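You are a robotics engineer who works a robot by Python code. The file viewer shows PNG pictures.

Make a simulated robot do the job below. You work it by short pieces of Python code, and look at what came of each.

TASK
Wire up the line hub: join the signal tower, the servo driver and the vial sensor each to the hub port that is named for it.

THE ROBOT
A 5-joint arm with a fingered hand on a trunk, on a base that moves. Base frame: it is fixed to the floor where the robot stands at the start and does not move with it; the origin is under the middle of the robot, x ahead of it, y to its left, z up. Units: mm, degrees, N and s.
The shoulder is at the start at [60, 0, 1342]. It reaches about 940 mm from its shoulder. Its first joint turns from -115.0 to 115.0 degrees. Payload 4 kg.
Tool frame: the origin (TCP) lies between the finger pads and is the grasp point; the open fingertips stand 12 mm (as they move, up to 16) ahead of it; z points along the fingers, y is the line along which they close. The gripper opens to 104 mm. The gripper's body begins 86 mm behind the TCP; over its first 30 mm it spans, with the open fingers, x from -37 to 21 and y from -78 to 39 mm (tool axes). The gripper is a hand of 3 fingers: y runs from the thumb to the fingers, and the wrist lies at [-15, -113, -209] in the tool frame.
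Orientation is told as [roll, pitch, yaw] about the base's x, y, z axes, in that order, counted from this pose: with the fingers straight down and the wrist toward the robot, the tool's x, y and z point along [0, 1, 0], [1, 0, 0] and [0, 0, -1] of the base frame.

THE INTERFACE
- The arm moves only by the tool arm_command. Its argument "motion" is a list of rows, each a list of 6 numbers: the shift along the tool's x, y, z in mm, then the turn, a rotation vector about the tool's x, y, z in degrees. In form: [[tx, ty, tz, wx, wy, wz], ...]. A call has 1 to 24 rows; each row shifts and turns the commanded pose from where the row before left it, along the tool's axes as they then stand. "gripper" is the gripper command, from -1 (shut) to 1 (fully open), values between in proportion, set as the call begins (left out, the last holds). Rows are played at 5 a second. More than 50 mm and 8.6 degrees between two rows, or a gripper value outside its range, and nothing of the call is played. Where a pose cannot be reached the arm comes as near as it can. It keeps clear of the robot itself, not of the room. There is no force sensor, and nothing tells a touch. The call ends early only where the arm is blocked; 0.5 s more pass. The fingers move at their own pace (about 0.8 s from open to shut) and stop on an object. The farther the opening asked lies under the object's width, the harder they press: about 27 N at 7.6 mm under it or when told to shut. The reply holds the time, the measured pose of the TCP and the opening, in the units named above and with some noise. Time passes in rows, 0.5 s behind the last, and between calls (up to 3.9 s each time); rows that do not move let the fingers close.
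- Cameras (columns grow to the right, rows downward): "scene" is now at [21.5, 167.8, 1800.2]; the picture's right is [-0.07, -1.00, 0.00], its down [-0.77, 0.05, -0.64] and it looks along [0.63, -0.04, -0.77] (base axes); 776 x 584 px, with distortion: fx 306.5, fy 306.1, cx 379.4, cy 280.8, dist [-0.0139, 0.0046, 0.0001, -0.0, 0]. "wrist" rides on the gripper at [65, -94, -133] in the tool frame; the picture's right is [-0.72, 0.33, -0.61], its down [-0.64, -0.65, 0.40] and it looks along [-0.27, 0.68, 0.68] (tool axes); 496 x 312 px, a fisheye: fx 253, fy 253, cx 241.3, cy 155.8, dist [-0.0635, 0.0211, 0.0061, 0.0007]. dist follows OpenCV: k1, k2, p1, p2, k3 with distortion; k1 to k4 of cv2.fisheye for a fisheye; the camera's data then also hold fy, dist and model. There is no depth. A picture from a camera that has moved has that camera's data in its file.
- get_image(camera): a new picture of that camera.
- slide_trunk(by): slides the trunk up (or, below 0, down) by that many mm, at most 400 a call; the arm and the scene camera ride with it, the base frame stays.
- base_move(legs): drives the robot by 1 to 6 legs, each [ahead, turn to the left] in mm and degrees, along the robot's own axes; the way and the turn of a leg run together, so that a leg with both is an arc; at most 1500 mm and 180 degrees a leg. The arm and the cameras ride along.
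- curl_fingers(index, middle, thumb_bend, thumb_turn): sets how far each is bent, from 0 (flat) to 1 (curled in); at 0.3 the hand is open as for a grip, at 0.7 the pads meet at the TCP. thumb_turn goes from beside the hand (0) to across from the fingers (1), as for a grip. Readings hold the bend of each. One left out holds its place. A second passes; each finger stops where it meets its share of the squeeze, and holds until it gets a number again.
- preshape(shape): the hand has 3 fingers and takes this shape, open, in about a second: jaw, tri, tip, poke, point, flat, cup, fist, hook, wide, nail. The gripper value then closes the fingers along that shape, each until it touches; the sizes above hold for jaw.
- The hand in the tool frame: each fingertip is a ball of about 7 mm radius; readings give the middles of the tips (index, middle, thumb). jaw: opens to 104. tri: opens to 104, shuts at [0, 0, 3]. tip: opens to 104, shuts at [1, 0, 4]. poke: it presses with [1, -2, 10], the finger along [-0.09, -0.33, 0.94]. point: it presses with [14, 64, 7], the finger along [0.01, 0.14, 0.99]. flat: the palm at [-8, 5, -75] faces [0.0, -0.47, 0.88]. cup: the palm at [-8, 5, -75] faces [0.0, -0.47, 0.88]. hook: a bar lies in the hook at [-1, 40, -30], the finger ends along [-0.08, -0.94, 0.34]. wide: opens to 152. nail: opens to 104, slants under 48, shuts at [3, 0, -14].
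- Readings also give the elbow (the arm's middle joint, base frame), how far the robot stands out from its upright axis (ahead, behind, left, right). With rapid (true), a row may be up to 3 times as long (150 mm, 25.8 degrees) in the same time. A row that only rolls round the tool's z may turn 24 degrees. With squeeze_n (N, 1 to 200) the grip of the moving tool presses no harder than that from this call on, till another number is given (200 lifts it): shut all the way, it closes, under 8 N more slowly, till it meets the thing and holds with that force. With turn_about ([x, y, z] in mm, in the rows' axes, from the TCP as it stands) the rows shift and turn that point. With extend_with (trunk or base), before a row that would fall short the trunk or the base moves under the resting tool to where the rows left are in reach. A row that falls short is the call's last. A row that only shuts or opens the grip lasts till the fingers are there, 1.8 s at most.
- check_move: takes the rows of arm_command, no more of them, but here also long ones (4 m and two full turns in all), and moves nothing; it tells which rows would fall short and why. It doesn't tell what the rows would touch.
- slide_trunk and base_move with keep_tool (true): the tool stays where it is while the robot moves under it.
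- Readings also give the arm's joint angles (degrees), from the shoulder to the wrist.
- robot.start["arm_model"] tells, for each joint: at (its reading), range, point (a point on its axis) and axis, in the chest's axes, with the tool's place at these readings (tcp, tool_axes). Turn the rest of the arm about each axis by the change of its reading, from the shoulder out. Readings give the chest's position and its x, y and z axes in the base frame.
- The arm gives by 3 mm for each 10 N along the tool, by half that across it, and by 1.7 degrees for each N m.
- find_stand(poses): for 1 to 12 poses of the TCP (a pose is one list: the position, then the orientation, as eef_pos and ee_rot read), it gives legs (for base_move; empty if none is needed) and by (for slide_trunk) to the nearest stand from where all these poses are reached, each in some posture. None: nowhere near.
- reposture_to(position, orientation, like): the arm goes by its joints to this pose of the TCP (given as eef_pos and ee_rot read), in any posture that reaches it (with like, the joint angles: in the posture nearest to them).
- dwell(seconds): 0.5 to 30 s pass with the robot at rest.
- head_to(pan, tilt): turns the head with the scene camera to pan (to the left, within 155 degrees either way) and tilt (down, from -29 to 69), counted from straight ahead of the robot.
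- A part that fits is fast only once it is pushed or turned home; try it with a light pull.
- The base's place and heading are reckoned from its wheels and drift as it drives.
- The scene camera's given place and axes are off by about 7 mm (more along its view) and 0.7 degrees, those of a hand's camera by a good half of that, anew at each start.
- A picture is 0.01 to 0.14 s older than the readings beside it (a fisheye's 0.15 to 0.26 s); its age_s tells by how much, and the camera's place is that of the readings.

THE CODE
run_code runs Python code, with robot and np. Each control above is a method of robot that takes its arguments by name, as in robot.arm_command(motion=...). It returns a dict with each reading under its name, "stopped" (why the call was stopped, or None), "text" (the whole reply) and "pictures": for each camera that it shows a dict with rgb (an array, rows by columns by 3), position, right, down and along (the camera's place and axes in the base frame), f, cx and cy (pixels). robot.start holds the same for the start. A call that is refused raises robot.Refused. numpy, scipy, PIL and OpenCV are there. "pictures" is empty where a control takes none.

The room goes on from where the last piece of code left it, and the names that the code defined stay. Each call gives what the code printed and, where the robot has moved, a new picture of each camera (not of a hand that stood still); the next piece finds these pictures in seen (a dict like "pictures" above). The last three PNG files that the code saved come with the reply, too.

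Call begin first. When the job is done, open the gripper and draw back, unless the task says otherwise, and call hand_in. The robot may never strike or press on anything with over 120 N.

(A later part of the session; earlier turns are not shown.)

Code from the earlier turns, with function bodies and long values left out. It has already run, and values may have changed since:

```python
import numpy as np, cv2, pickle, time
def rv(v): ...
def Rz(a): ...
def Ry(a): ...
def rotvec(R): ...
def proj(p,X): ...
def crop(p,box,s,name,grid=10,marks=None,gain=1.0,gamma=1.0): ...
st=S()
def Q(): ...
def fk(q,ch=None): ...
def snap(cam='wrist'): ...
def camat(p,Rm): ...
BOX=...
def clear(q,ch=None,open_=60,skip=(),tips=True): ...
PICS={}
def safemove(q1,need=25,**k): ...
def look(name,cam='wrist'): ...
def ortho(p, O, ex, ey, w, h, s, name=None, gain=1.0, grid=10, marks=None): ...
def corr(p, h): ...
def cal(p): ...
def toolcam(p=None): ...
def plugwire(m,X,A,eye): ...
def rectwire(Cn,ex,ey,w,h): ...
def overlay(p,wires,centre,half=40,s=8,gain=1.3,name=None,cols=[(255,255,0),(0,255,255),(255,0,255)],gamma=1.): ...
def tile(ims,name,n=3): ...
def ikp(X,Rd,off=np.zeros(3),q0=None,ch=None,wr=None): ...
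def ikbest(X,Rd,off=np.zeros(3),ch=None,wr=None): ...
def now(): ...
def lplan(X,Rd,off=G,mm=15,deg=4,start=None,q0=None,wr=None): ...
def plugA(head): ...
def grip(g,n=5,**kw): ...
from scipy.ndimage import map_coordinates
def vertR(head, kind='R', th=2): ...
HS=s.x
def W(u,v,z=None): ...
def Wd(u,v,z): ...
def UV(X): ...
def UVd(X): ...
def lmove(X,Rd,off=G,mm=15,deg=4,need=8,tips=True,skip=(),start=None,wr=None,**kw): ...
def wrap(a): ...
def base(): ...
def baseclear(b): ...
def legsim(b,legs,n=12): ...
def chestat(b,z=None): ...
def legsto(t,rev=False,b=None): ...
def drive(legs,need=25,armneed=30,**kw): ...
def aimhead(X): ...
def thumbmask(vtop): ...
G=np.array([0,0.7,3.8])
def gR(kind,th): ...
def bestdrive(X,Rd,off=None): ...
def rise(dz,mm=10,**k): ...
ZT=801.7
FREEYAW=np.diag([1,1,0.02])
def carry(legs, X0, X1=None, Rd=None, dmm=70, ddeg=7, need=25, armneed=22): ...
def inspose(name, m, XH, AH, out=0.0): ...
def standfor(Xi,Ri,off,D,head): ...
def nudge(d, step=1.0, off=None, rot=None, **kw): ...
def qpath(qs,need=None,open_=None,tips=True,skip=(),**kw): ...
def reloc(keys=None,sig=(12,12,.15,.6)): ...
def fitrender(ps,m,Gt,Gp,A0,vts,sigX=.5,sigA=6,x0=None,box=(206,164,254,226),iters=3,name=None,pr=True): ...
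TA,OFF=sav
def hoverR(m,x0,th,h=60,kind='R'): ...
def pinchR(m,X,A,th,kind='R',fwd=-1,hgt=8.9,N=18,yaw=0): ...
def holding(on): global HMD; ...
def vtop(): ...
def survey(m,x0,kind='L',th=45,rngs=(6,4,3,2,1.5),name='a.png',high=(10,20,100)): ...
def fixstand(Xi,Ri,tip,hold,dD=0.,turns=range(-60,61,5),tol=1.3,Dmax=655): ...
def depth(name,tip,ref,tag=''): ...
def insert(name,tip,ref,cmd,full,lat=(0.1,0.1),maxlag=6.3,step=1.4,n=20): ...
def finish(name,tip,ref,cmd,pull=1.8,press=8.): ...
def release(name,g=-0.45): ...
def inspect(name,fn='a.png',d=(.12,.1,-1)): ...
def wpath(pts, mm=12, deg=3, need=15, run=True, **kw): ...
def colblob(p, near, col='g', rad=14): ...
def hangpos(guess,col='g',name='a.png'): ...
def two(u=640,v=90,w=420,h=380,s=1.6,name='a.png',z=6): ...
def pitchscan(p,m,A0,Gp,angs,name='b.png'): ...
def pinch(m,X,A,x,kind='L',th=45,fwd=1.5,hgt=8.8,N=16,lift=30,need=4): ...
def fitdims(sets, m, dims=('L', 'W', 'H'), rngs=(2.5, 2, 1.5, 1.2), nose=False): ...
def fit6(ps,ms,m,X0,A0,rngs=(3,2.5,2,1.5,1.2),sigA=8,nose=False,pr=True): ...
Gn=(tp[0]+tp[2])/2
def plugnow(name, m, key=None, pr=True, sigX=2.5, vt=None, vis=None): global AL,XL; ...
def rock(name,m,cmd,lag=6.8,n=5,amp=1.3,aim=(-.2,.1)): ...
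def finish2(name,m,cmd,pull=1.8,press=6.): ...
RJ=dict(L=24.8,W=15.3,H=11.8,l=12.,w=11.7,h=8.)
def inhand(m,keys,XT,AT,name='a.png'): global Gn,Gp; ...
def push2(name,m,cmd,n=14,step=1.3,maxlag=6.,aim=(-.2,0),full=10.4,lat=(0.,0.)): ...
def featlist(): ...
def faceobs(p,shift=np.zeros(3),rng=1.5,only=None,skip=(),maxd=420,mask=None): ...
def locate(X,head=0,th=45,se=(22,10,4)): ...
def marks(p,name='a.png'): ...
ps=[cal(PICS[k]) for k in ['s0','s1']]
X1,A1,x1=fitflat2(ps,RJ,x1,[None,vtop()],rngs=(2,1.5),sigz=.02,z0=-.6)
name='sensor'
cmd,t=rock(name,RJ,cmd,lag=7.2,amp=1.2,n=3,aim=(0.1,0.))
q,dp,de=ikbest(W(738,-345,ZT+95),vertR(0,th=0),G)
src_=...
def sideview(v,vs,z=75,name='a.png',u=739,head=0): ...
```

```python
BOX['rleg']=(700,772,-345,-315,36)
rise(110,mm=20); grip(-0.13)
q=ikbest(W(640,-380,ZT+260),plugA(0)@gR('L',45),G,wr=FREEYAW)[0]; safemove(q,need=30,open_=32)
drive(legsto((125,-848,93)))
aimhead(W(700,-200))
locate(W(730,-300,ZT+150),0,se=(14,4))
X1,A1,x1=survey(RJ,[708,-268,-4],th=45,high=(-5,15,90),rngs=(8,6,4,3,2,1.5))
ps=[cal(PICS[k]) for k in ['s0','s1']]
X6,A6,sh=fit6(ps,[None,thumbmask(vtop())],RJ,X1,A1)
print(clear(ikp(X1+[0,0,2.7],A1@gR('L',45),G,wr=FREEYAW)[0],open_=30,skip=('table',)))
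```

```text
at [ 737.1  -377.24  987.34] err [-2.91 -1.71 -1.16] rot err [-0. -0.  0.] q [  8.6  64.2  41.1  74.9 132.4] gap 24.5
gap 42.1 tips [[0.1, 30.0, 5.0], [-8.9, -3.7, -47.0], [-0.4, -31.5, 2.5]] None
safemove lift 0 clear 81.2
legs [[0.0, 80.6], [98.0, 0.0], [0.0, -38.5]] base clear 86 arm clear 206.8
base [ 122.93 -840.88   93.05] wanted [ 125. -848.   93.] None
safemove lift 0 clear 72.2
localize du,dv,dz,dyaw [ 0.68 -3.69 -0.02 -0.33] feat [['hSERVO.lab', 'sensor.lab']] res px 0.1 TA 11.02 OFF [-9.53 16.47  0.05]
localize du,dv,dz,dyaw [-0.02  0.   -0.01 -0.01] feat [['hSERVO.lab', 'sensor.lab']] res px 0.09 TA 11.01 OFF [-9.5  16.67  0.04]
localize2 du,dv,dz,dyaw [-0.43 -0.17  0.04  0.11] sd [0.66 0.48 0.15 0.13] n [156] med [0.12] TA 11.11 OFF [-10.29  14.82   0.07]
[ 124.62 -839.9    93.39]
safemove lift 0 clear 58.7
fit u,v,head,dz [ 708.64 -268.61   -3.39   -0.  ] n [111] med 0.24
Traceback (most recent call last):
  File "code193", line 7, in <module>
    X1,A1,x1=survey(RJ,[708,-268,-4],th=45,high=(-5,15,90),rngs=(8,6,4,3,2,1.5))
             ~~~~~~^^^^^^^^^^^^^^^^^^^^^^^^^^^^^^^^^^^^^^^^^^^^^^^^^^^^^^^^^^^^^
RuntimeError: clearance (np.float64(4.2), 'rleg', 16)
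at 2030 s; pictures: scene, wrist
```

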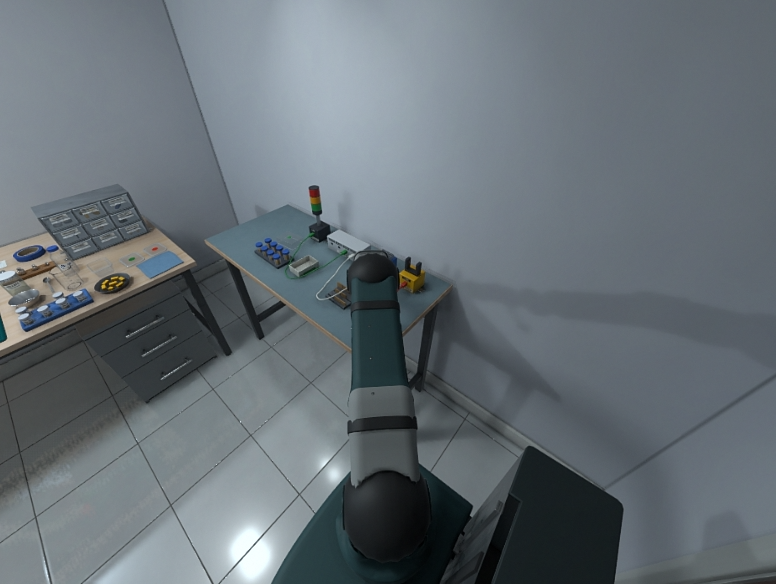

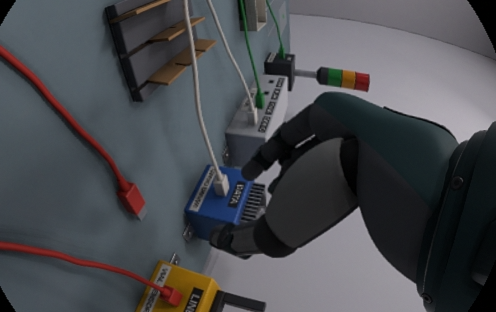

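```python
pa=cal(PICS['side']); pb=cal(PICS['s0'])
def redness(p): 
    I=p['rgb'].astype(np.float32); return cv2.GaussianBlur(I[...,0]-np.maximum(I[...,1],I[...,2]),(0,0),1.)
ra,rb=redness(pa),redness(pb)
for u in [760,740,720,700,680,660,640]:
    V,Z=np.meshgrid(np.arange(-400,-300,1.),np.arange(2,50,1.)); Xs=np.array([W(u,v,ZT+z) for v,z in zip(V.ravel(),Z.ravel())])
    s=[map_coordinates(r,proj(p,Xs)[:,::-1].T,order=1) for r,p in [(ra,pa),(rb,pb)]]; k=(np.clip(s[0],0,None)*np.clip(s[1],0,None)).argmax()
    print(u,V.ravel()[k],Z.ravel()[k],round(s[0][k]),round(s[1][k]))
```

```text
760 -323.0 48.0 73 88
740 -325.0 43.0 73 68
720 -327.0 34.0 68 67
700 -332.0 27.0 68 74
680 -340.0 23.0 16 80
660 -347.0 17.0 58 82
640 -356.0 14.0 18 78
at 2030 s; pictures: none, as the robot has not moved
```

```python
BOX['rleg']=(715,772,-330,-321,48); BOX['rleg2']=(675,715,-345,-329,32)
X1,A1,x1=survey(RJ,[708.6,-268.6,-3.4],th=45,high=(-5,15,90))
ps=[cal(PICS[k]) for k in ['s0','s1']]
X6,A6,sh=fit6(ps,[None,thumbmask(vtop())],RJ,X1,A1)
print(clear(ikp(X1+[0,0,2.7],A1@gR('L',45),G,wr=FREEYAW)[0],open_=30,skip=('table',)))
```

```text
safemove lift 0 clear 52.7
fit u,v,head,dz [ 708.46 -268.45   -3.31   -0.  ] n [109] med 0.23
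at [ 708.74 -268.33  836.28] err [ 0.29  0.13 -1.31] rot err [ 0.17 -0.21 -2.46] q [ 50.2  72.7  66.  -15.5 -58. ] gap 42.1
fit u,v,head,dz [ 708.54 -268.04   -3.56   -0.52] n [108, 93] med 0.23
drive [-39.61 623.47] rot err [-0.61 -0.84 -1.46]
at [ 710.64 -266.78] h 3.93 roll,pitch,yaw [-1.19 -2.16 -5.8 ] med 0.1 cost 57
(np.float64(4.5), 'rleg2', 18)
at 2033 s; pictures: scene, wrist, a.png
```

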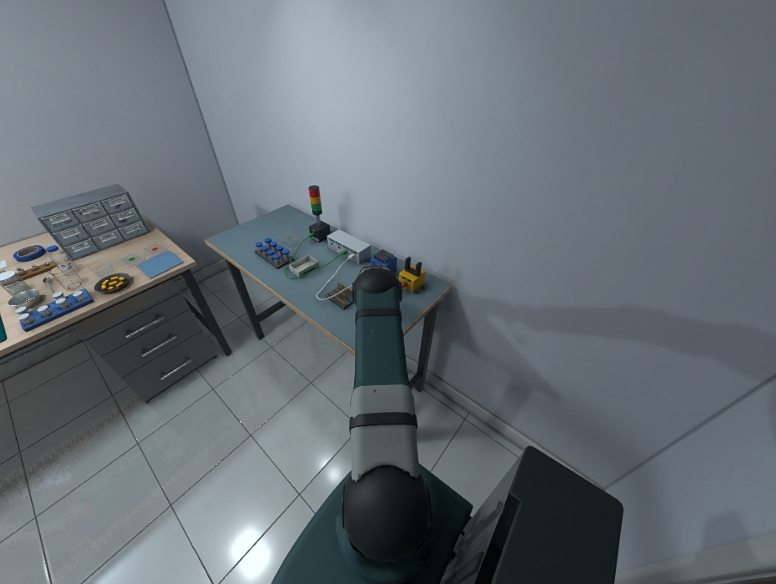

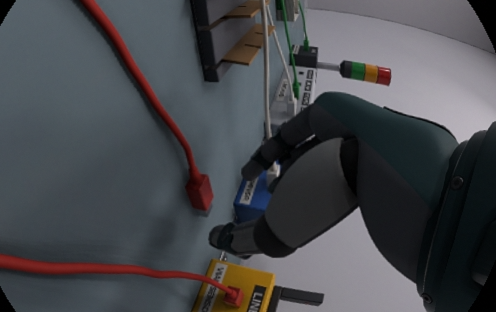

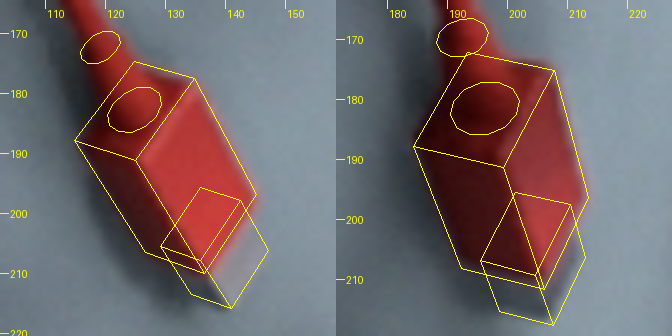

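```python
XT,AT,g=pinch(RJ,X1,A1,x1,th=45,hgt=8.7,fwd=0.3,N=20,need=3)
lmove(W(715,-275,ZT+85),now()[1],off=G,wr=FREEYAW,mm=6,need=5); look('j4'); look('j5')
XH,AH,xh=inhand(RJ,['p5','p6','j4','j5'],XT,AT)
name='hSENSOR'; Xi,Ri,tip=inspose(name,RJ,XH,AH,0); Rb=Rz(1.)@Ri
for D,h in [(640,0),(640,20),(630,10),(650,30),(650,45)]:
    b=standfor(Xi,Rb,tip,D,h); print(D,b,round(baseclear(b)))
print(base())
```

```text
at [ 709.07 -269.71  812.15] err [ 0.23 -1.65  0.27] rot err [-0.24  0.15 -0.09] q [ 50.3  76.   63.3 -15.6 -58. ] gap 42.1
pinch in plug axes [ 0.33 -1.52  5.17]
pinch in plug axes [-0.51 -0.32  2.44]
gap 21.3 tips [[-0.6, 19.3, 3.8], [-8.9, -3.7, -47.0], [0.1, -19.2, 3.0]] None
gap 9.4 tips [[1.3, 10.7, 4.2], [-7.5, -2.5, -55.6], [-0.3, -13.1, 3.4]] None
frozen gap 9.6 [1.6, 11.9, 3.9] [-0.3, -13.1, 3.4]
at [ 707.67 -268.38  839.11] err [-0.57  0.7  -0.25] rot err [ 0. -0. -0.] q [ 50.2  72.3  65.9 -14.5 -57.9] gap 9.6
at [ 714.68 -275.36  888.14] err [-0.32 -0.36  1.44] rot err [ 0.04 -0.1  -0.62] q [ 50.9  65.8  69.9 -12.1 -58. ] gap 9.6
tips [ 1.6 11.9  3.9] [ -0.3 -13.1   3.4] grip point [-1.1  -1.6   2.06]
pivot [-0.67  0.65  0.28] roll,pitch,yaw [2.   0.67 0.02] nose shift [-0.7   0.73 -0.02] rms [3.1, 4.1, 3.6, 3.5]
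pivot [-0.67  0.62  0.29] roll,pitch,yaw [ 1.92  0.6  -0.11] nose shift [-0.7   0.64  0.03] rms [3.1, 4.1, 3.6, 3.5]
in hand [2.14 0.42 2.11] tip [26.9   1.12 -4.99]
640 [ 136.66 -461.5     0.  ] 76
640 [ 140.61 -483.91   20.  ] 71
630 [ 144.56 -465.64   10.  ] 71
650 [ 138.53 -501.49   30.  ] 70
650 [ 148.94 -515.06   45.  ] 53
[ 124.62 -839.9    93.39]
at 2046 s; pictures: scene, wrist, a.png
```

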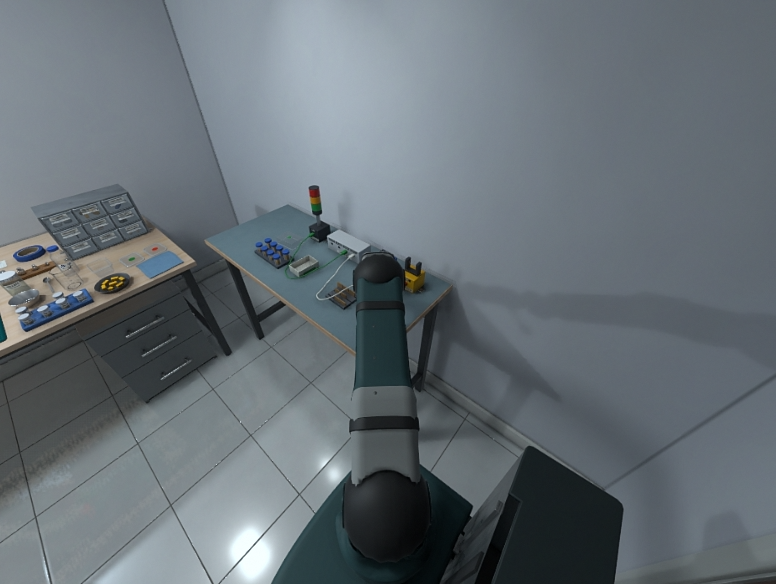

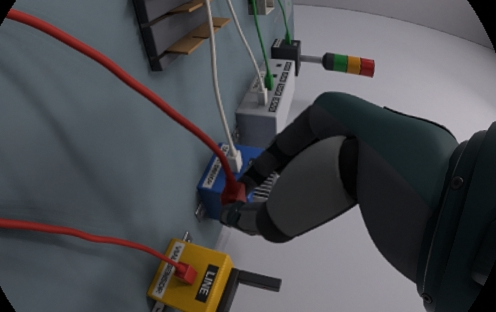

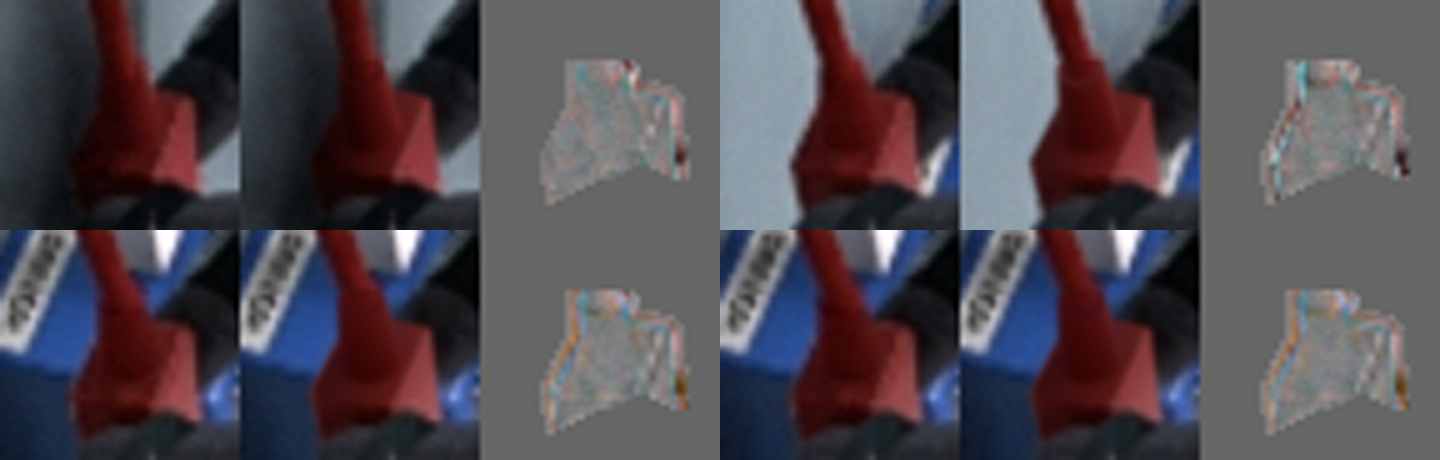

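```python
t_=standfor(Xi,Rb,tip,638,20); mid=t_[:2]-32*np.array([np.cos(np.radians(20)),np.sin(np.radians(20))])
hold=W(712,-318,ZT+115)
lmove(hold,now()[1],off=G,wr=FREEYAW,mm=6,need=8)
carry(legsto(mid),hold,armneed=20,dmm=55,ddeg=6)
carry([[0.,float(wrap(20-base()[2]))]],hold,armneed=20,dmm=55,ddeg=6)
print(t_,base(),bestdrive(Xi,Rb,tip))
aimhead(W(720,-100,ZT+80))
look('i0'); reloc(['i0']); print(base())
```

```text
at [ 712.54 -317.93  915.29] err [ 0.54  0.07 -1.41] rot err [ 0.2  -0.12 -2.48] q [ 53.2  58.3  80.6 -15.4 -57.9] gap 9.6
base clear 63 pieces 8
last q [ 77.31  44.1  113.2  -33.86 -57.85]
base [ 114.74 -495.94   91.99] wanted [ 111.92 -493.4    92.1 ] pinch [ 710.96 -300.2   918.73] gap 9.6
base clear 61 pieces 12
last q [  4.75  39.63 124.75 -40.74 -57.83]
base [ 111.62 -495.23   18.49] wanted [ 114.74 -495.94   20.  ] pinch [ 713.13 -350.36  917.13] gap 9.3
[ 141.99 -482.46   20.  ] [ 111.62 -495.23   18.49] [ 27.27 649.83]
localize du,dv,dz,dyaw [0. 0. 0. 0.] feat [[]] res px None TA 11.11 OFF [-10.29  14.82   0.07]
localize2 du,dv,dz,dyaw [-0.96  2.61  0.03 -0.46] sd [1.1  0.62 0.15 0.31] n [90] med [0.16] TA 10.65 OFF [-10.11  24.17   0.11]
[ 113.72 -503.46   19.05]
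at 2098 s; pictures: scene, wrist
```

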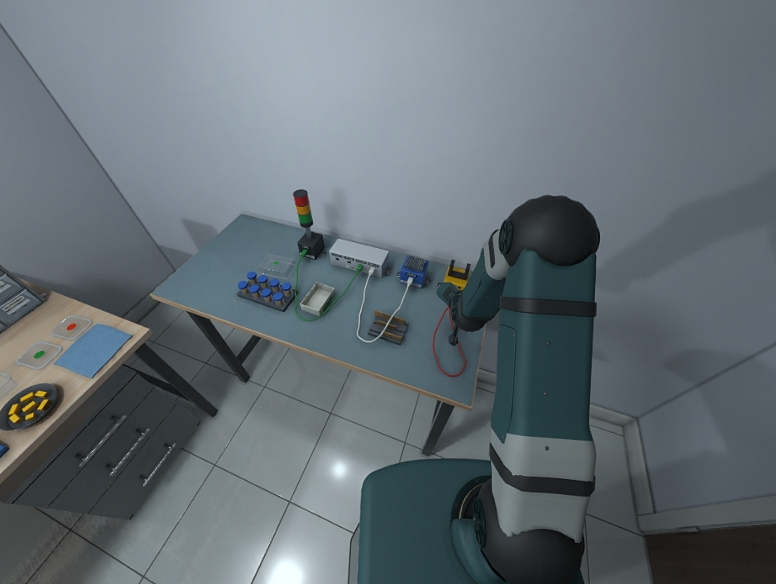

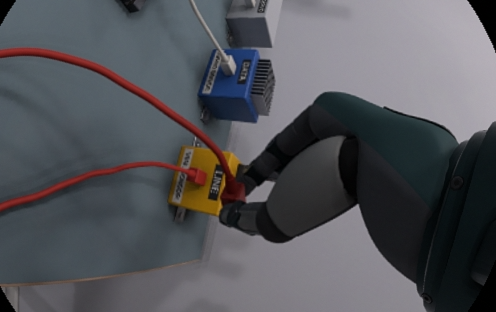

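```python
Xi,Ri,tip=inspose(name,RJ,XH,AH,0); Rb=Rz(1.)@Ri
hold=W(712,-318,ZT+115)
carry([[33.,0.],[0.,5.]],hold,armneed=20,dmm=55,ddeg=6)
print(bestdrive(Xi,Rb,tip),UVd(ikp(Xi,Ri,tip,ikbest(Xi,Ri,tip)[0],wr=FREEYAW)[2]))
src_='''
def fpath(pts,mm=14,need=12):
    # pinch through points, attitude kept but for the heading; each point: (X, slant)
    qs=[]; start=None; q0=None
    for X,th in pts:
        Rm=(start or now())[1]; hd=np.degrees(np.arctan2(*UVd(Rm@gR('L',45).T[:,0])[1::-1]))
        q,de=lplan(X,plugA(hd)@gR('L',th),G,mm,3,start,q0,wr=FREEYAW); qs+=q if not qs else q[1:]; q0=q[-1]; start=fk(q0)
    qpath(qs,need=need); print('at',UV(now()[0]+now()[1]@G),'q',Q(),'gap',st.r['finger_gap'])
'''
open('lib47.py','w').write(src_); exec(src_)
aimhead(W(720,-120,ZT+120))
fpath([(W(725,-310,ZT+220),38),(W(740,-285,ZT+350),25)])
```

```text
base clear 68 pieces 2
last q [  2.46  37.7  130.26 -44.   -57.48]
base [ 146.68 -492.67   24.45] wanted [ 144.91 -492.69   24.05] pinch [ 694.1  -293.62  918.29] gap 9.0
[-10.8  656.19] [0.   0.   1.25]
at [ 739.65 -285.46 1154.04] q [  4.4  11.1 109.3  14.3 -36.9] gap 9.0
at 2107 s; pictures: scene, wrist
```

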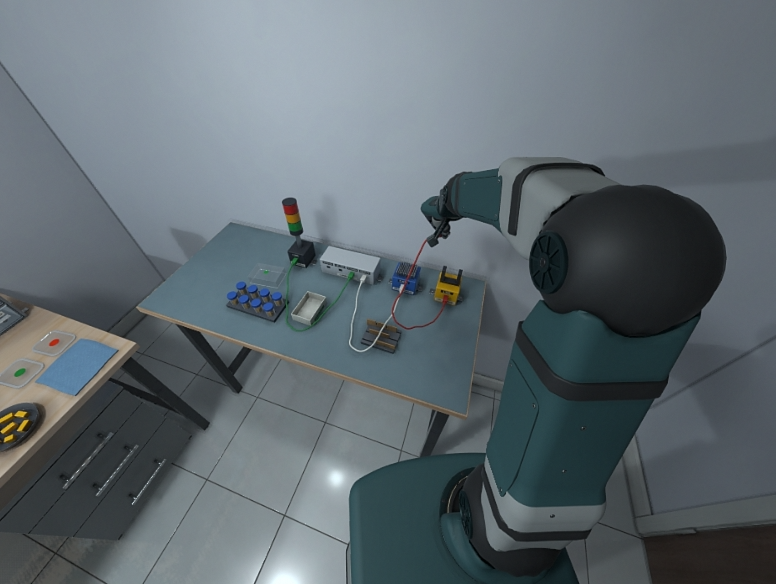

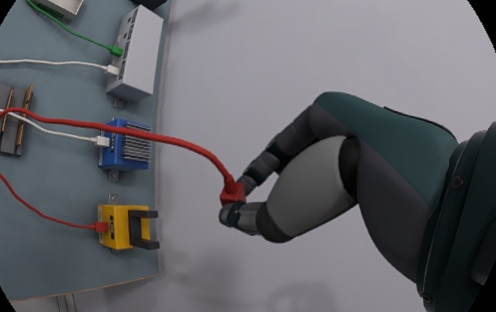

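```python
fpath([(W(750,-140,ZT+420),25),(W(760,10,ZT+345),28),(W(765,95,ZT+245),35)],mm=18)
p=cal(look('t1')); ps=corr(snap('scene'),HS)
crop(ps,(290,200,480,370),5,'a.png',grid=20,gain=1.3)
```

```text
at [ 765.89   96.19 1045.58] q [-22.   54.7  59.1  15.9 -48.1] gap 9.4
at 2114 s; pictures: scene, wrist, a.png
```

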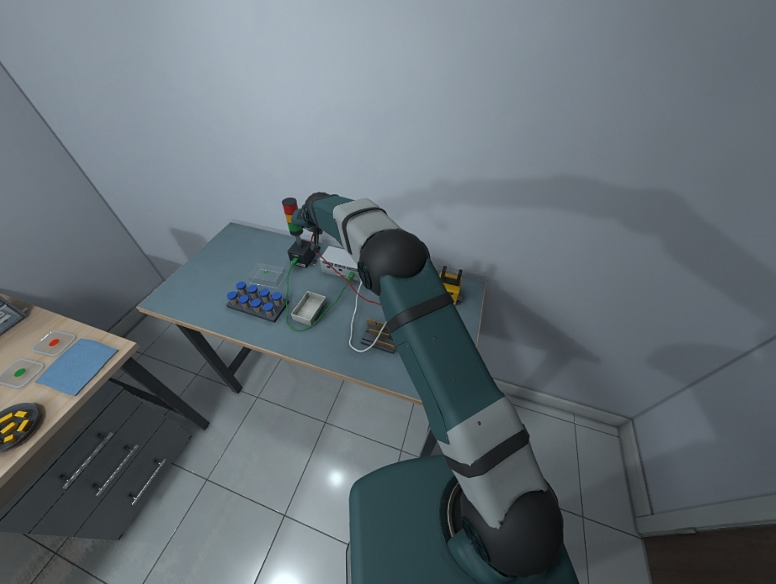

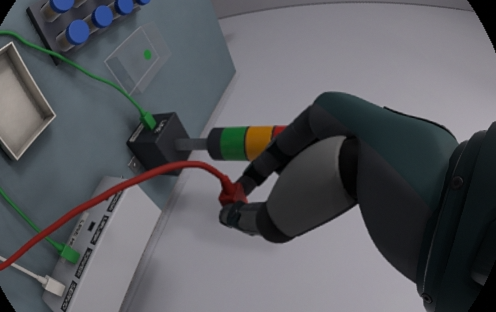

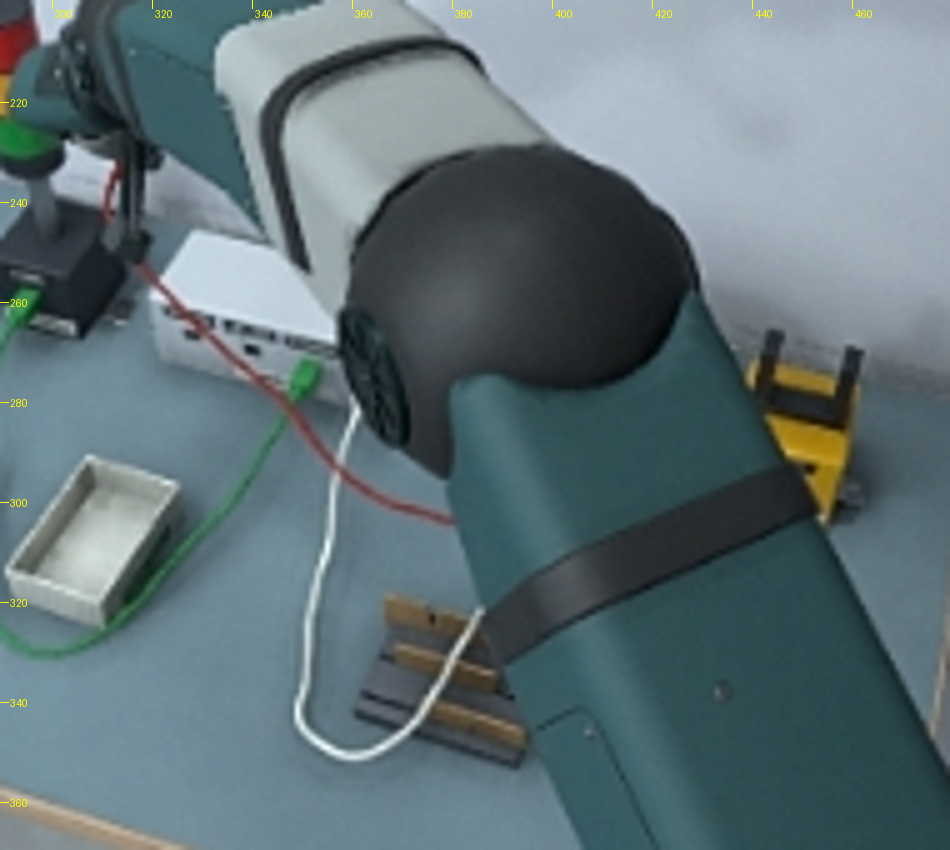

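```python
fpath([(W(760,108,ZT+150),42),(W(752,108,ZT+90),45)],mm=9)
look('i0'); look('i1'); reloc(['i0','i1'])
XH,AH,xh=inhand(RJ,['i0','i1'],XT,AT,'b.png')
Xi,Ri,tip=inspose(name,RJ,XH,AH,0); r_=ikp(Xi+Wd(11,0,0),Ri,tip); print(r_[0],UVd(r_[2]),base(),clear(r_[0],open_=14,tips=False))
ps=corr(snap('scene'),HS); crop(ps,(290,200,480,370),5,'a.png',grid=20,gain=1.3)
```

```text
at [752.03 108.6  892.45] q [-23.7  68.1  64.1  -8.8 -57.7] gap 9.5
localize du,dv,dz,dyaw [  2.79 -10.04  -0.03  -0.13] feat [['hSENSOR.port', 'hUPLINK.port', 'hUPLINK.lab'], ['hSENSOR.port', 'hUPLINK.port', 'hUPLINK.lab']] res px 0.09 TA 10.53 OFF [-5.86 16.56  0.08]
localize2 du,dv,dz,dyaw [ 0.95  0.32 -0.07  0.13] sd [0.45 0.3  0.16 0.12] n [174, 173] med [0.09, 0.1] TA 10.66 OFF [-4.6  15.21  0.01]
tips [ 0.7 10.5  4.3] [ -0.3 -13.1   3.4] grip point [-0.65 -2.31  2.22]
pivot [-0.73  0.95  0.24] roll,pitch,yaw [ -0.59 -11.86   3.12] nose shift [-0.84  2.32  5.42] rms [2.9, 2.9]
pivot [-0.82  1.07  0.21] roll,pitch,yaw [ -0.7  -11.91   4.06] nose shift [-0.96  2.85  5.41] rms [2.9, 2.9]
in hand [ -0.25 -12.14   6.24] tip [26.56  2.58  0.4 ]
[-20.78  86.25  31.02  14.06 -49.25] [-1.63 -1.64 -2.51] [ 142.86 -482.86   24.34] (np.float64(10.8), 'hub', 8)
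at 2123 s; pictures: scene, wrist, b.png, a.png
```

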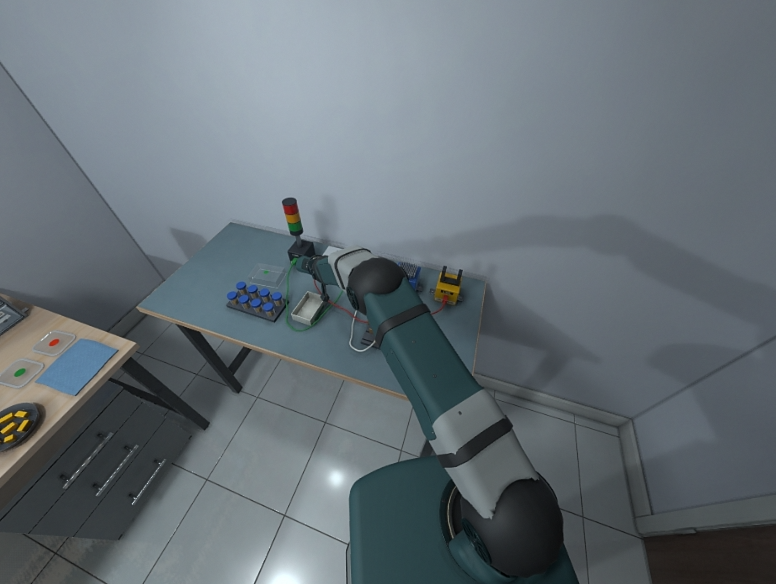

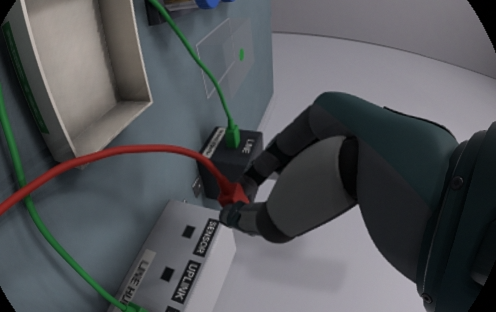

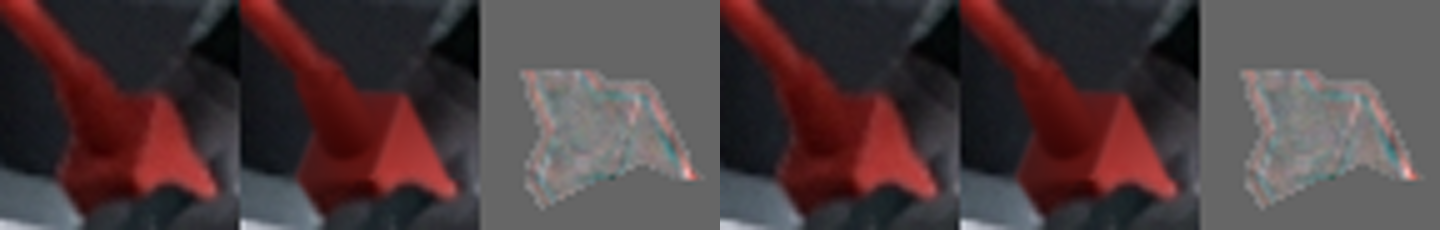

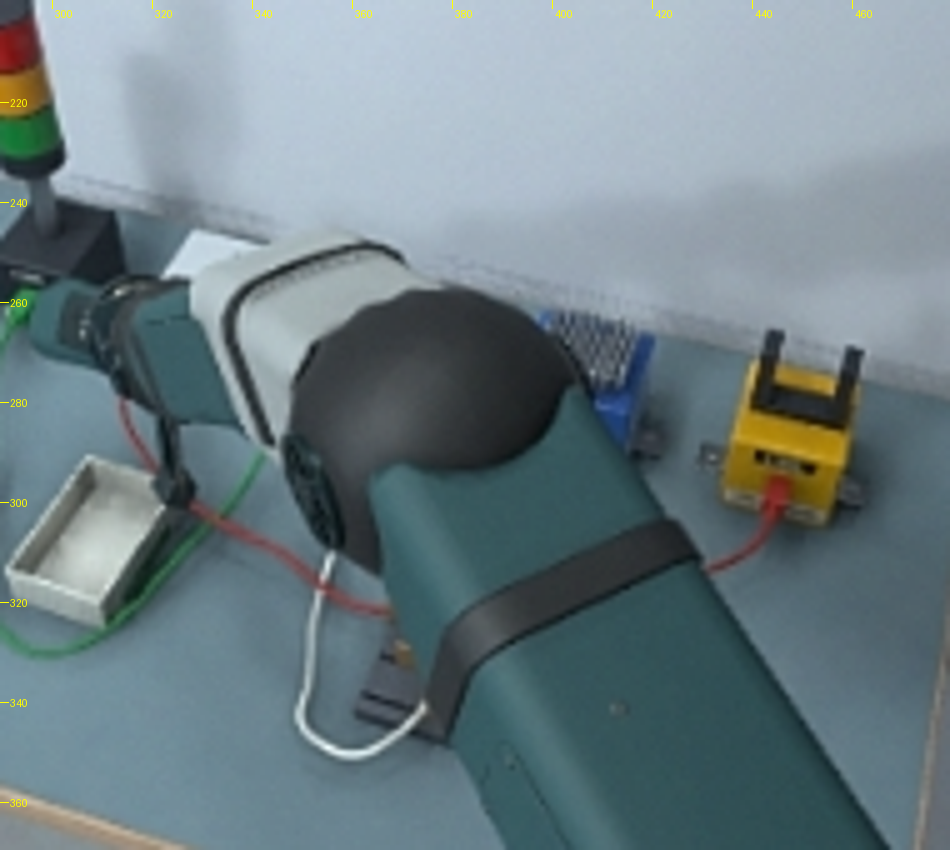

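```python
best=[]
for t1 in range(-30,11,3):
    for s in range(0,61,4):
        L=[[0.,float(t1)],[float(s),0.]]; S_=legsim(base(),L,n=4); b=S_[-1]; cl=min(baseclear(x) for x in S_)
        if cl<30: continue
        q,dp,de=ikp(Xi+Wd(11,0,0),Rz(.8)@Ri,tip,Q()+[t1,0,0,0,0],chestat(b),wr=FREEYAW)
        best.append((abs(de[2])*3+abs(t1)*.05+max(42-q[2],0)*.15+dp*5,L,b,round(cl),q,de))
best.sort(key=lambda a:a[0])
for b in best[:4]: print(b[1:])
hold=W(762,110,ZT+105)
lmove(hold,now()[1],off=G,wr=FREEYAW,mm=6,need=8)
carry([l for l in best[0][1] if abs(l[0])+abs(l[1])>.5],hold,armneed=10,dmm=16,ddeg=3)
look('i0'); look('i1'); reloc(['i0','i1'])
XH,AH,xh=inhand(RJ,['i0','i1'],XH,AH,'b.png')
Xi,Ri,tip=inspose(name,RJ,XH,AH,0); r_=ikp(Xi+Wd(11,0,0),Ri,tip); print(r_[0],UVd(r_[2]),base(),clear(r_[0],open_=14,tips=False))
```

```text
([[0.0, -24.0], [40.0, 0.0]], array([ 182.86, -482.62,    0.34]), 31, array([-48.27,  79.31,  45.09,   6.85, -46.19]), array([-0.  , -0.  , -1.75]))
([[0.0, -21.0], [44.0, 0.0]], array([ 186.79, -480.3 ,    3.34]), 30, array([-45.2 ,  77.56,  48.76,   4.93, -46.19]), array([-0.  , -0.  , -1.81]))
([[0.0, -30.0], [36.0, 0.0]], array([ 178.68, -486.41,   -5.66]), 32, array([-54.52,  82.63,  38.23,  10.39, -46.19]), array([-0. , -0. , -1.5]))
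([[0.0, -27.0], [36.0, 0.0]], array([ 178.82, -484.53,   -2.66]), 33, array([-51.3 ,  81.27,  41.03,   8.96, -46.19]), array([-0.  , -0.  , -1.72]))
at [762.34 110.   905.11] err [ 0.34 -0.   -1.59] rot err [ 0.01 -0.11 -1.07] q [-22.6  67.2  63.5  -7.4 -57.8] gap 9.5
base clear 31 pieces 11
last q [-50.06  64.73  68.62 -10.05 -57.77]
base [ 180.69 -484.59   -0.26] wanted [ 182.86 -482.62    0.34] pinch [759.17 112.83 908.99] gap 9.4
localize du,dv,dz,dyaw [ 1.03 -1.66 -0.   -0.02] feat [['hSENSOR.port', 'hSENSOR.lab', 'hUPLINK.port', 'hUPLINK.lab'], ['hSENSOR.port', 'hSENSOR.lab', 'hUPLINK.port', 'hUPLINK.lab']] res px 0.08 TA 10.64 OFF [-3.33 14.05  0.01]
localize2 du,dv,dz,dyaw [-0.37  0.03  0.02 -0.18] sd [0.39 0.3  0.14 0.1 ] n [201, 202] med [0.09, 0.09] TA 10.46 OFF [-4.18 16.44  0.03]
tips [ 0.7 10.5  4.3] [ -0.3 -13.1   3.4] grip point [ 0.03 -1.12  1.84]
pivot [-0.33  0.77  0.41] roll,pitch,yaw [-1.67 -1.84 -1.15] nose shift [-0.28  0.24  1.21] rms [3.1, 3.3]
pivot [-0.28  0.8   0.39] roll,pitch,yaw [-1.73 -1.93 -1.22] nose shift [-0.23  0.24  1.22] rms [3.1, 3.3]
in hand [ -1.73 -14.16   4.84] tip [26.17  1.67  1.56]
[-48.45  81.28  41.15   8.76 -45.84] [-1.55 -1.75 -2.54] [ 181.71 -485.1    -0.06] (np.float64(10.2), 'hub', 8)
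at 2146 s; pictures: scene, wrist, b.png
```

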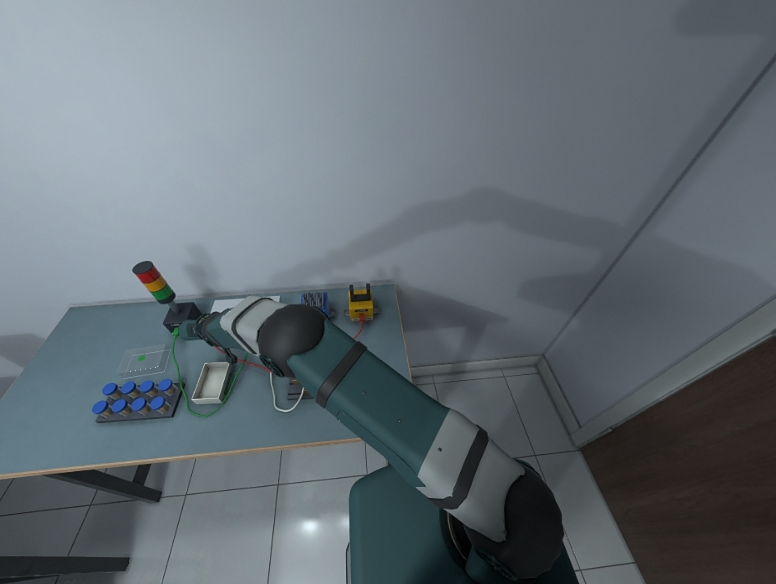

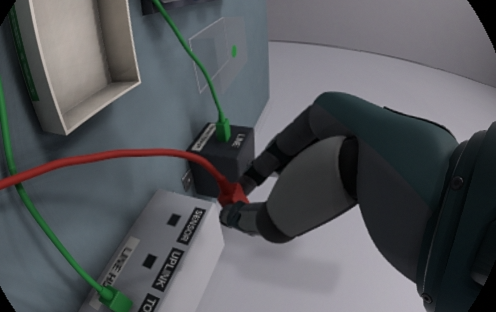

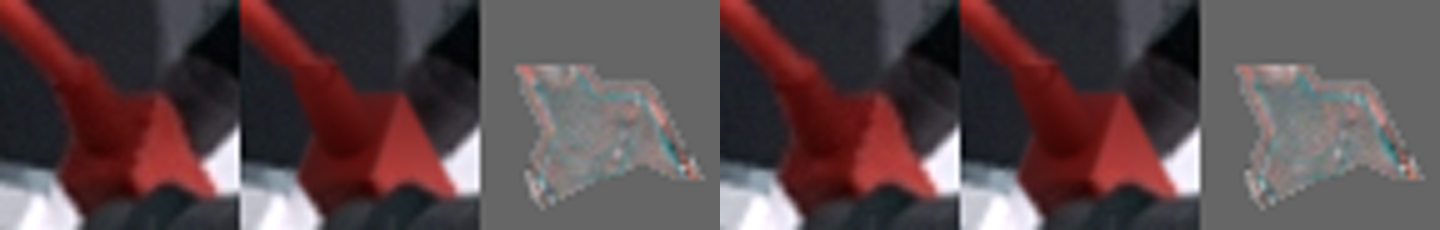

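```python
def wpose():
    Xi,Ri,tip=inspose(name,RJ,XH,AH,0); q,dp,de=ikp(Xi+Wd(3,0,0),Ri,tip,wr=np.diag([1.5,.8,2.])@Rz(TA).T); print('errors',UVd(de)); return Xi,fk(q)[1],tip
Xi,Ri,tip=wpose()
lmove(Xi+Wd(-24,0,25),Ri,off=tip,mm=6,need=8); look('i1')
lmove(Xi+Wd(-16,0,6),Ri,off=tip,mm=5,need=4); look('i2')
reloc(['i1','i2'])
XH,AH,xh=inhand(RJ,['i1','i2'],XH,AH,'b.png')
Xi,Ri,tip=wpose()
p=cal(PICS['i2']); X=p['tp']+p['tR']@XH; A=p['tR']@AH
overlay(p,[plugwire(RJ,X,A,p['position']),rectwire(Xi,Wd(0,1,0),np.array([0,0,1.]),13.1,9)],X,half=60,s=7,gain=1.5,gamma=.8,name='a.png')
```

```text
errors [-1.03 -3.95 -0.96]
at [784.39 114.03 864.32] err [-0.48  0.98 -0.68] rot err [0.39 0.7  0.84] q [-50.4  71.6  58.    0.  -46.6] gap 9.4
at [792.96 112.84 845.64] err [ 0.09 -0.21 -0.36] rot err [0.45 0.18 0.64] q [-49.9  75.   54.5  -0.3 -47.1] gap 9.4
localize du,dv,dz,dyaw [ 0.18  0.94  0.02 -0.07] feat [['hUPLINK.port'], ['tower.name', 'hUPLINK.port']] res px 0.16 TA 10.4 OFF [-4.37 18.33  0.05]
localize2 du,dv,dz,dyaw [-0.05  0.04  0.03  0.09] sd [0.46 0.34 0.14 0.1 ] n [153, 140] med [0.12, 0.12] TA 10.49 OFF [-4.15 17.08  0.09]
tips [ 0.7 10.5  4.3] [ -0.3 -13.1   3.4] grip point [ 0.31 -0.78  1.42]
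pivot [0.29 0.18 0.3 ] roll,pitch,yaw [-1.68 -1.12 -3.33] nose shift [ 0.27 -1.25  0.8 ] rms [5.0, 4.3]
pivot [0.29 0.14 0.31] roll,pitch,yaw [-1.69 -1.19 -3.6 ] nose shift [ 0.27 -1.4   0.83] rms [4.8, 4.2]
in hand [ -2.92 -15.46   1.07] tip [26.4  -0.46  2.52]
errors [-2.45 -8.75 -2.29]
at 2150 s; pictures: scene, wrist, b.png, a.png
```

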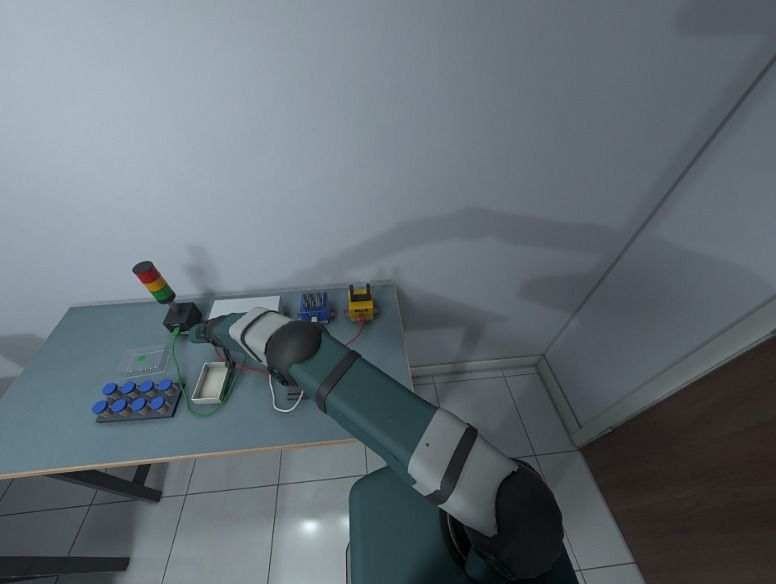

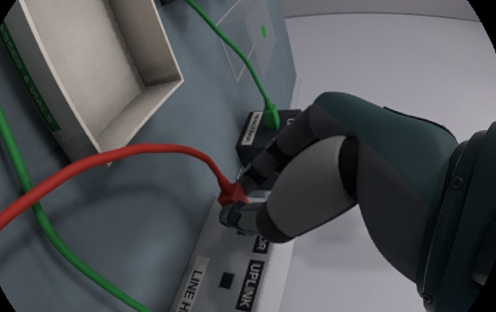

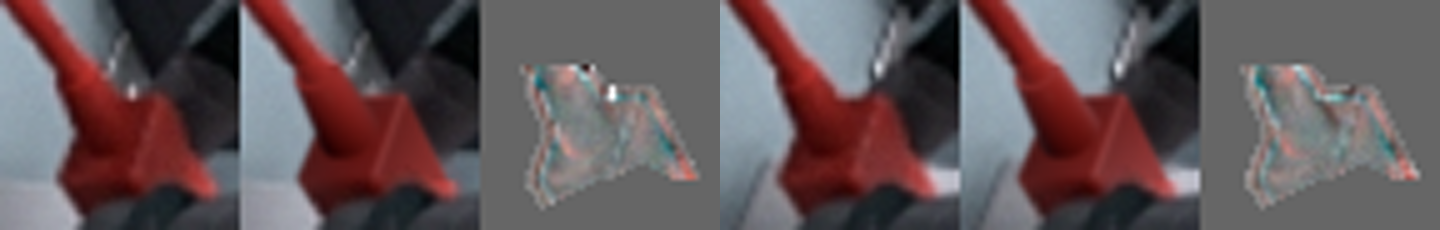

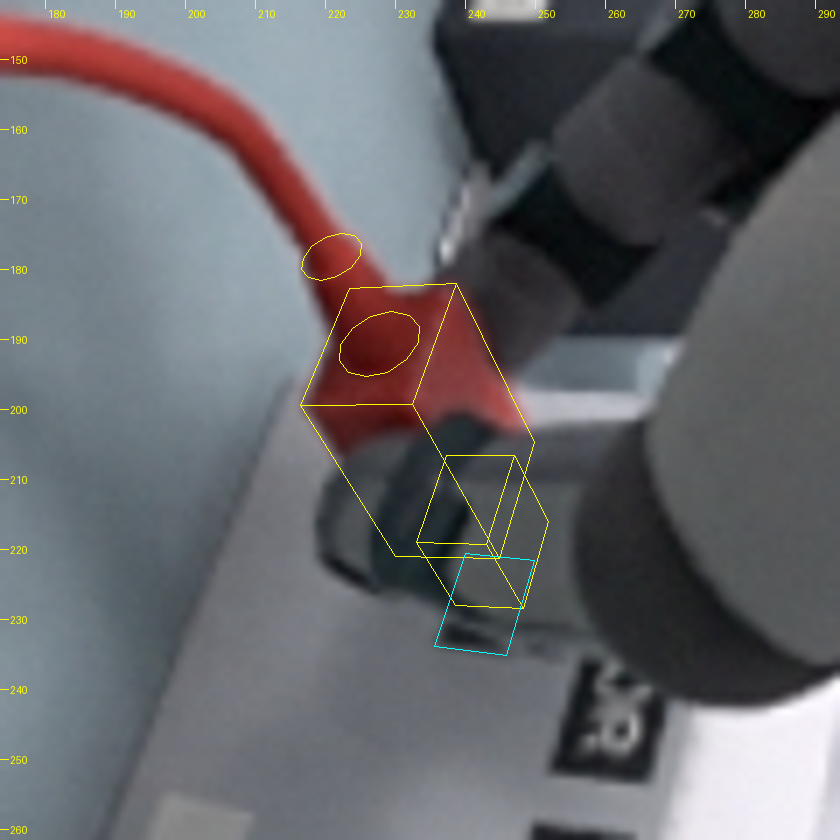

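```python
A_in=gR('L',45).T@rv([2.1,0,2.3])
for th in range(32,48,2):
    Ah=A_in@Ry(th-45); Xh=XH; Xi_,Ri_,tip_=inspose(name,RJ,Xh,Ah,0); q,dp,de=ikp(Xi_+Wd(6,0,0),Ri_,tip_,wr=FREEYAW)
    Xg=W(770,113,ZT+8.); q2,dp2,de2=ikp(Xg,Ri_,G,wr=FREEYAW)
    print(th,UVd(de),q,clear(q2,open_=14,skip=('table',)),UV(camat(*fk(q2))['position'])-[0,0,ZT])
```

```text
32 [-0.   -0.   -4.63] [-48.89  82.19  38.17  13.12 -46.9 ] (np.float64(21.5), 'gleg', 21) [635.45  30.09  91.25]
34 [-0.   -0.   -3.07] [-48.97  81.09  41.08  10.1  -49.07] (np.float64(19.9), 'gleg', 21) [634.96  26.53  86.7 ]
36 [-0.   -0.   -1.62] [-49.04  80.17  43.68   7.16 -51.16] (np.float64(18.2), 'gleg', 21) [634.57  23.1   82.05]
38 [-0.   -0.   -0.25] [-49.1   79.41  46.03   4.29 -53.17] (np.float64(16.4), 'gleg', 21) [634.29  19.8   77.31]
40 [0.   0.   1.03] [-49.16  78.77  48.17   1.46 -55.11] (np.float64(14.7), 'gleg', 21) [634.11  16.66  72.49]
42 [0.   0.   2.23] [-49.22  78.26  50.12  -1.32 -56.97] (np.float64(12.9), 'gleg', 21) [634.03  13.67  67.59]
44 [0.   0.   3.35] [-49.27  77.85  51.9   -4.07 -58.77] (np.float64(11.1), 'gleg', 21) [634.04  10.82  62.62]
46 [0.   0.   4.39] [-49.32  77.55  53.52  -6.79 -60.51] (np.float64(9.2), 'gleg', 21) [634.16   8.14  57.58]
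at 2150 s; pictures: none, as the robot has not moved
```

```python
lmove(Xi+Wd(-22,0,0),now()[1],off=tip,mm=4,tips=False,need=4)
Xg=W(766,113,ZT+8.); Rg=fk(ikp(Xg,plugA(0)@gR('L',41),G,wr=FREEYAW)[0])[1]
lmove(Xg+[0,0,22],Rg,off=G,mm=4,deg=1.5,tips=False,need=4)
lmove(Xg+[0,0,4],Rg,off=G,mm=3,tips=False,need=4)
XL,AL=XH,AH; V=[]
def flatnow():
    global XL,AL
    p=cal(look('p5')); Gq=AL.T@(Gn-XL)
    for i in range(2): XL,AL,xx,v=fitrender([p],RJ,XL+AL@Gq,Gq,AL,[201],sigX=.5,sigA=10,pr=False)
    X=UV(p['tp']+p['tR']@XL); a=rotvec(plugA(0).T@p['tR']@AL); print('pinch h',round(UV(p['tp']+p['tR']@G)[2]-ZT,1),'plug h',round(X[2]-ZT,1),'rpy',a,'in hand',rotvec(gR('L',45)@AL)); return a,v
a,v=flatnow(); V+=v
for i in range(6):
    if a[1]>-.8: break
    nudge([0,0,-1.1],.55); a,v=flatnow()
tile(V+v,'a.png',n=1)
```

```text
at [786.79 112.4  839.51] err [-0.08 -0.65 -0.49] rot err [0.05 0.27 0.31] q [-50.4  75.5  54.6  -0.8 -46.7] gap 9.4
at [766.2  114.11 832.19] err [0.2  1.11 0.49] rot err [ 0.28 -0.27  0.06] q [-50.4  76.   57.5  -7.8 -54.3] gap 9.4
at [765.72 111.13 813.06] err [-0.28 -1.87 -0.64] rot err [-0.09  0.11 -0.07] q [-50.3  78.5  55.6  -7.9 -54.2] gap 9.4
pinch h 10.7 plug h 9.8 rpy [ -2.51 -12.9   -1.12] in hand [ -2.31 -17.01  -0.74]
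pinch h 10.2 plug h 9.2 rpy [ -2.94 -12.49  -0.47] in hand [ -2.83 -16.59  -0.1 ]
pinch h 10.2 plug h 9.2 rpy [ -3.3  -12.28  -0.19] in hand [ -3.2  -16.38   0.16]
pinch h 9.1 plug h 8.0 rpy [ -3.03 -10.31   0.13] in hand [ -2.91 -14.45   0.54]
pinch h 8.2 plug h 7.3 rpy [-2.34 -7.88  0.41] in hand [ -2.31 -11.97   0.91]
pinch h 7.6 plug h 6.8 rpy [-1.01 -6.85 -0.65] in hand [ -1.05 -10.86  -0.1 ]
pinch h 8.1 plug h 7.3 rpy [-0.24 -4.15  2.18] in hand [-0.43 -8.1   2.77]
at 2162 s; pictures: scene, wrist, a.png
```

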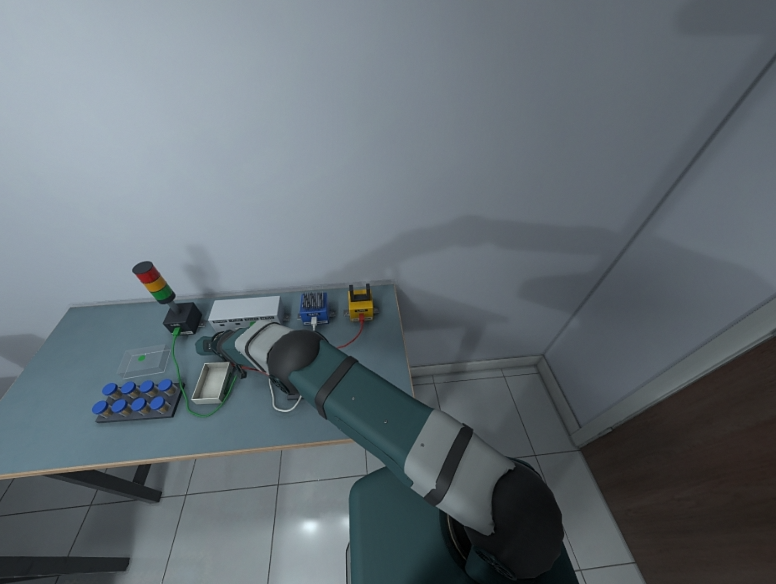

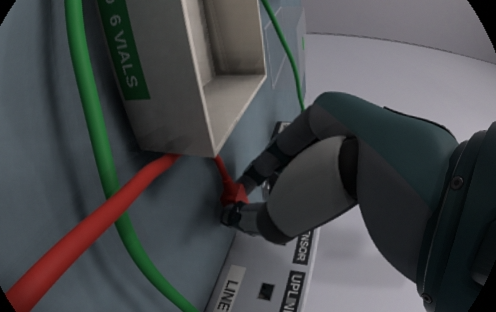

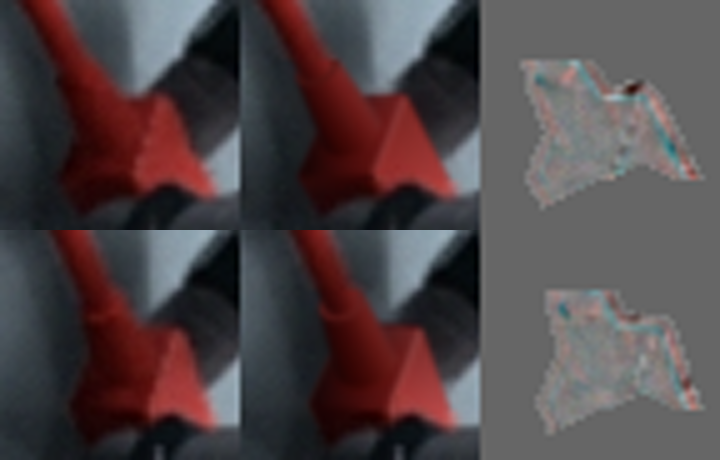

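```python
q=Q(); p0,R_0=fk(q); Xg=p0+R_0@G; qs=[q]
for th in [42,43,44,45]: qs.append(ikp(Xg-[0,0,.5],plugA(0)@gR('L',th),G,qs[-1],wr=FREEYAW)[0])
print(clear(qs[-1],open_=14,skip=('table',))); qpath(qs); a,v=flatnow()
nudge([0,0,6],1.5); rise(22,mm=5); look('p6'); look('j4')
XH,AH,xh=inhand(RJ,['p6','j4'],XL,AL,'b.png')
Xi,Ri,tip=wpose()
```

```text
(np.float64(7.6), 'gleg', 21)
pinch h 8.2 plug h 7.5 rpy [ 0.08 -4.91  4.66] in hand [ 0.22 -4.85  2.73]
at [764.12 112.36 834.32] err [-1.39  0.54  0.01] rot err [ 0.   -0.    0.05] q [-50.6  75.1  60.4 -11.7 -58.2] gap 9.5
tips [ 0.7 10.5  4.3] [ -0.6 -13.5   3.4] grip point [ 0.46 -0.88  0.59]
pivot [ 0.04  0.33 -0.21] roll,pitch,yaw [-2.02 -8.05  1.01] nose shift [-0.12  0.79  3.14] rms [4.3, 4.1]
pivot [ 0.09  0.35 -0.18] roll,pitch,yaw [-2.63 -8.42  0.6 ] nose shift [-0.08  0.65  3.32] rms [4.3, 4.1]
in hand [ -2.23 -13.33   3.21] tip [26.2   0.39  1.96]
errors [-1.35 -5.08 -1.3 ]
at 2167 s; pictures: scene, wrist, b.png
```

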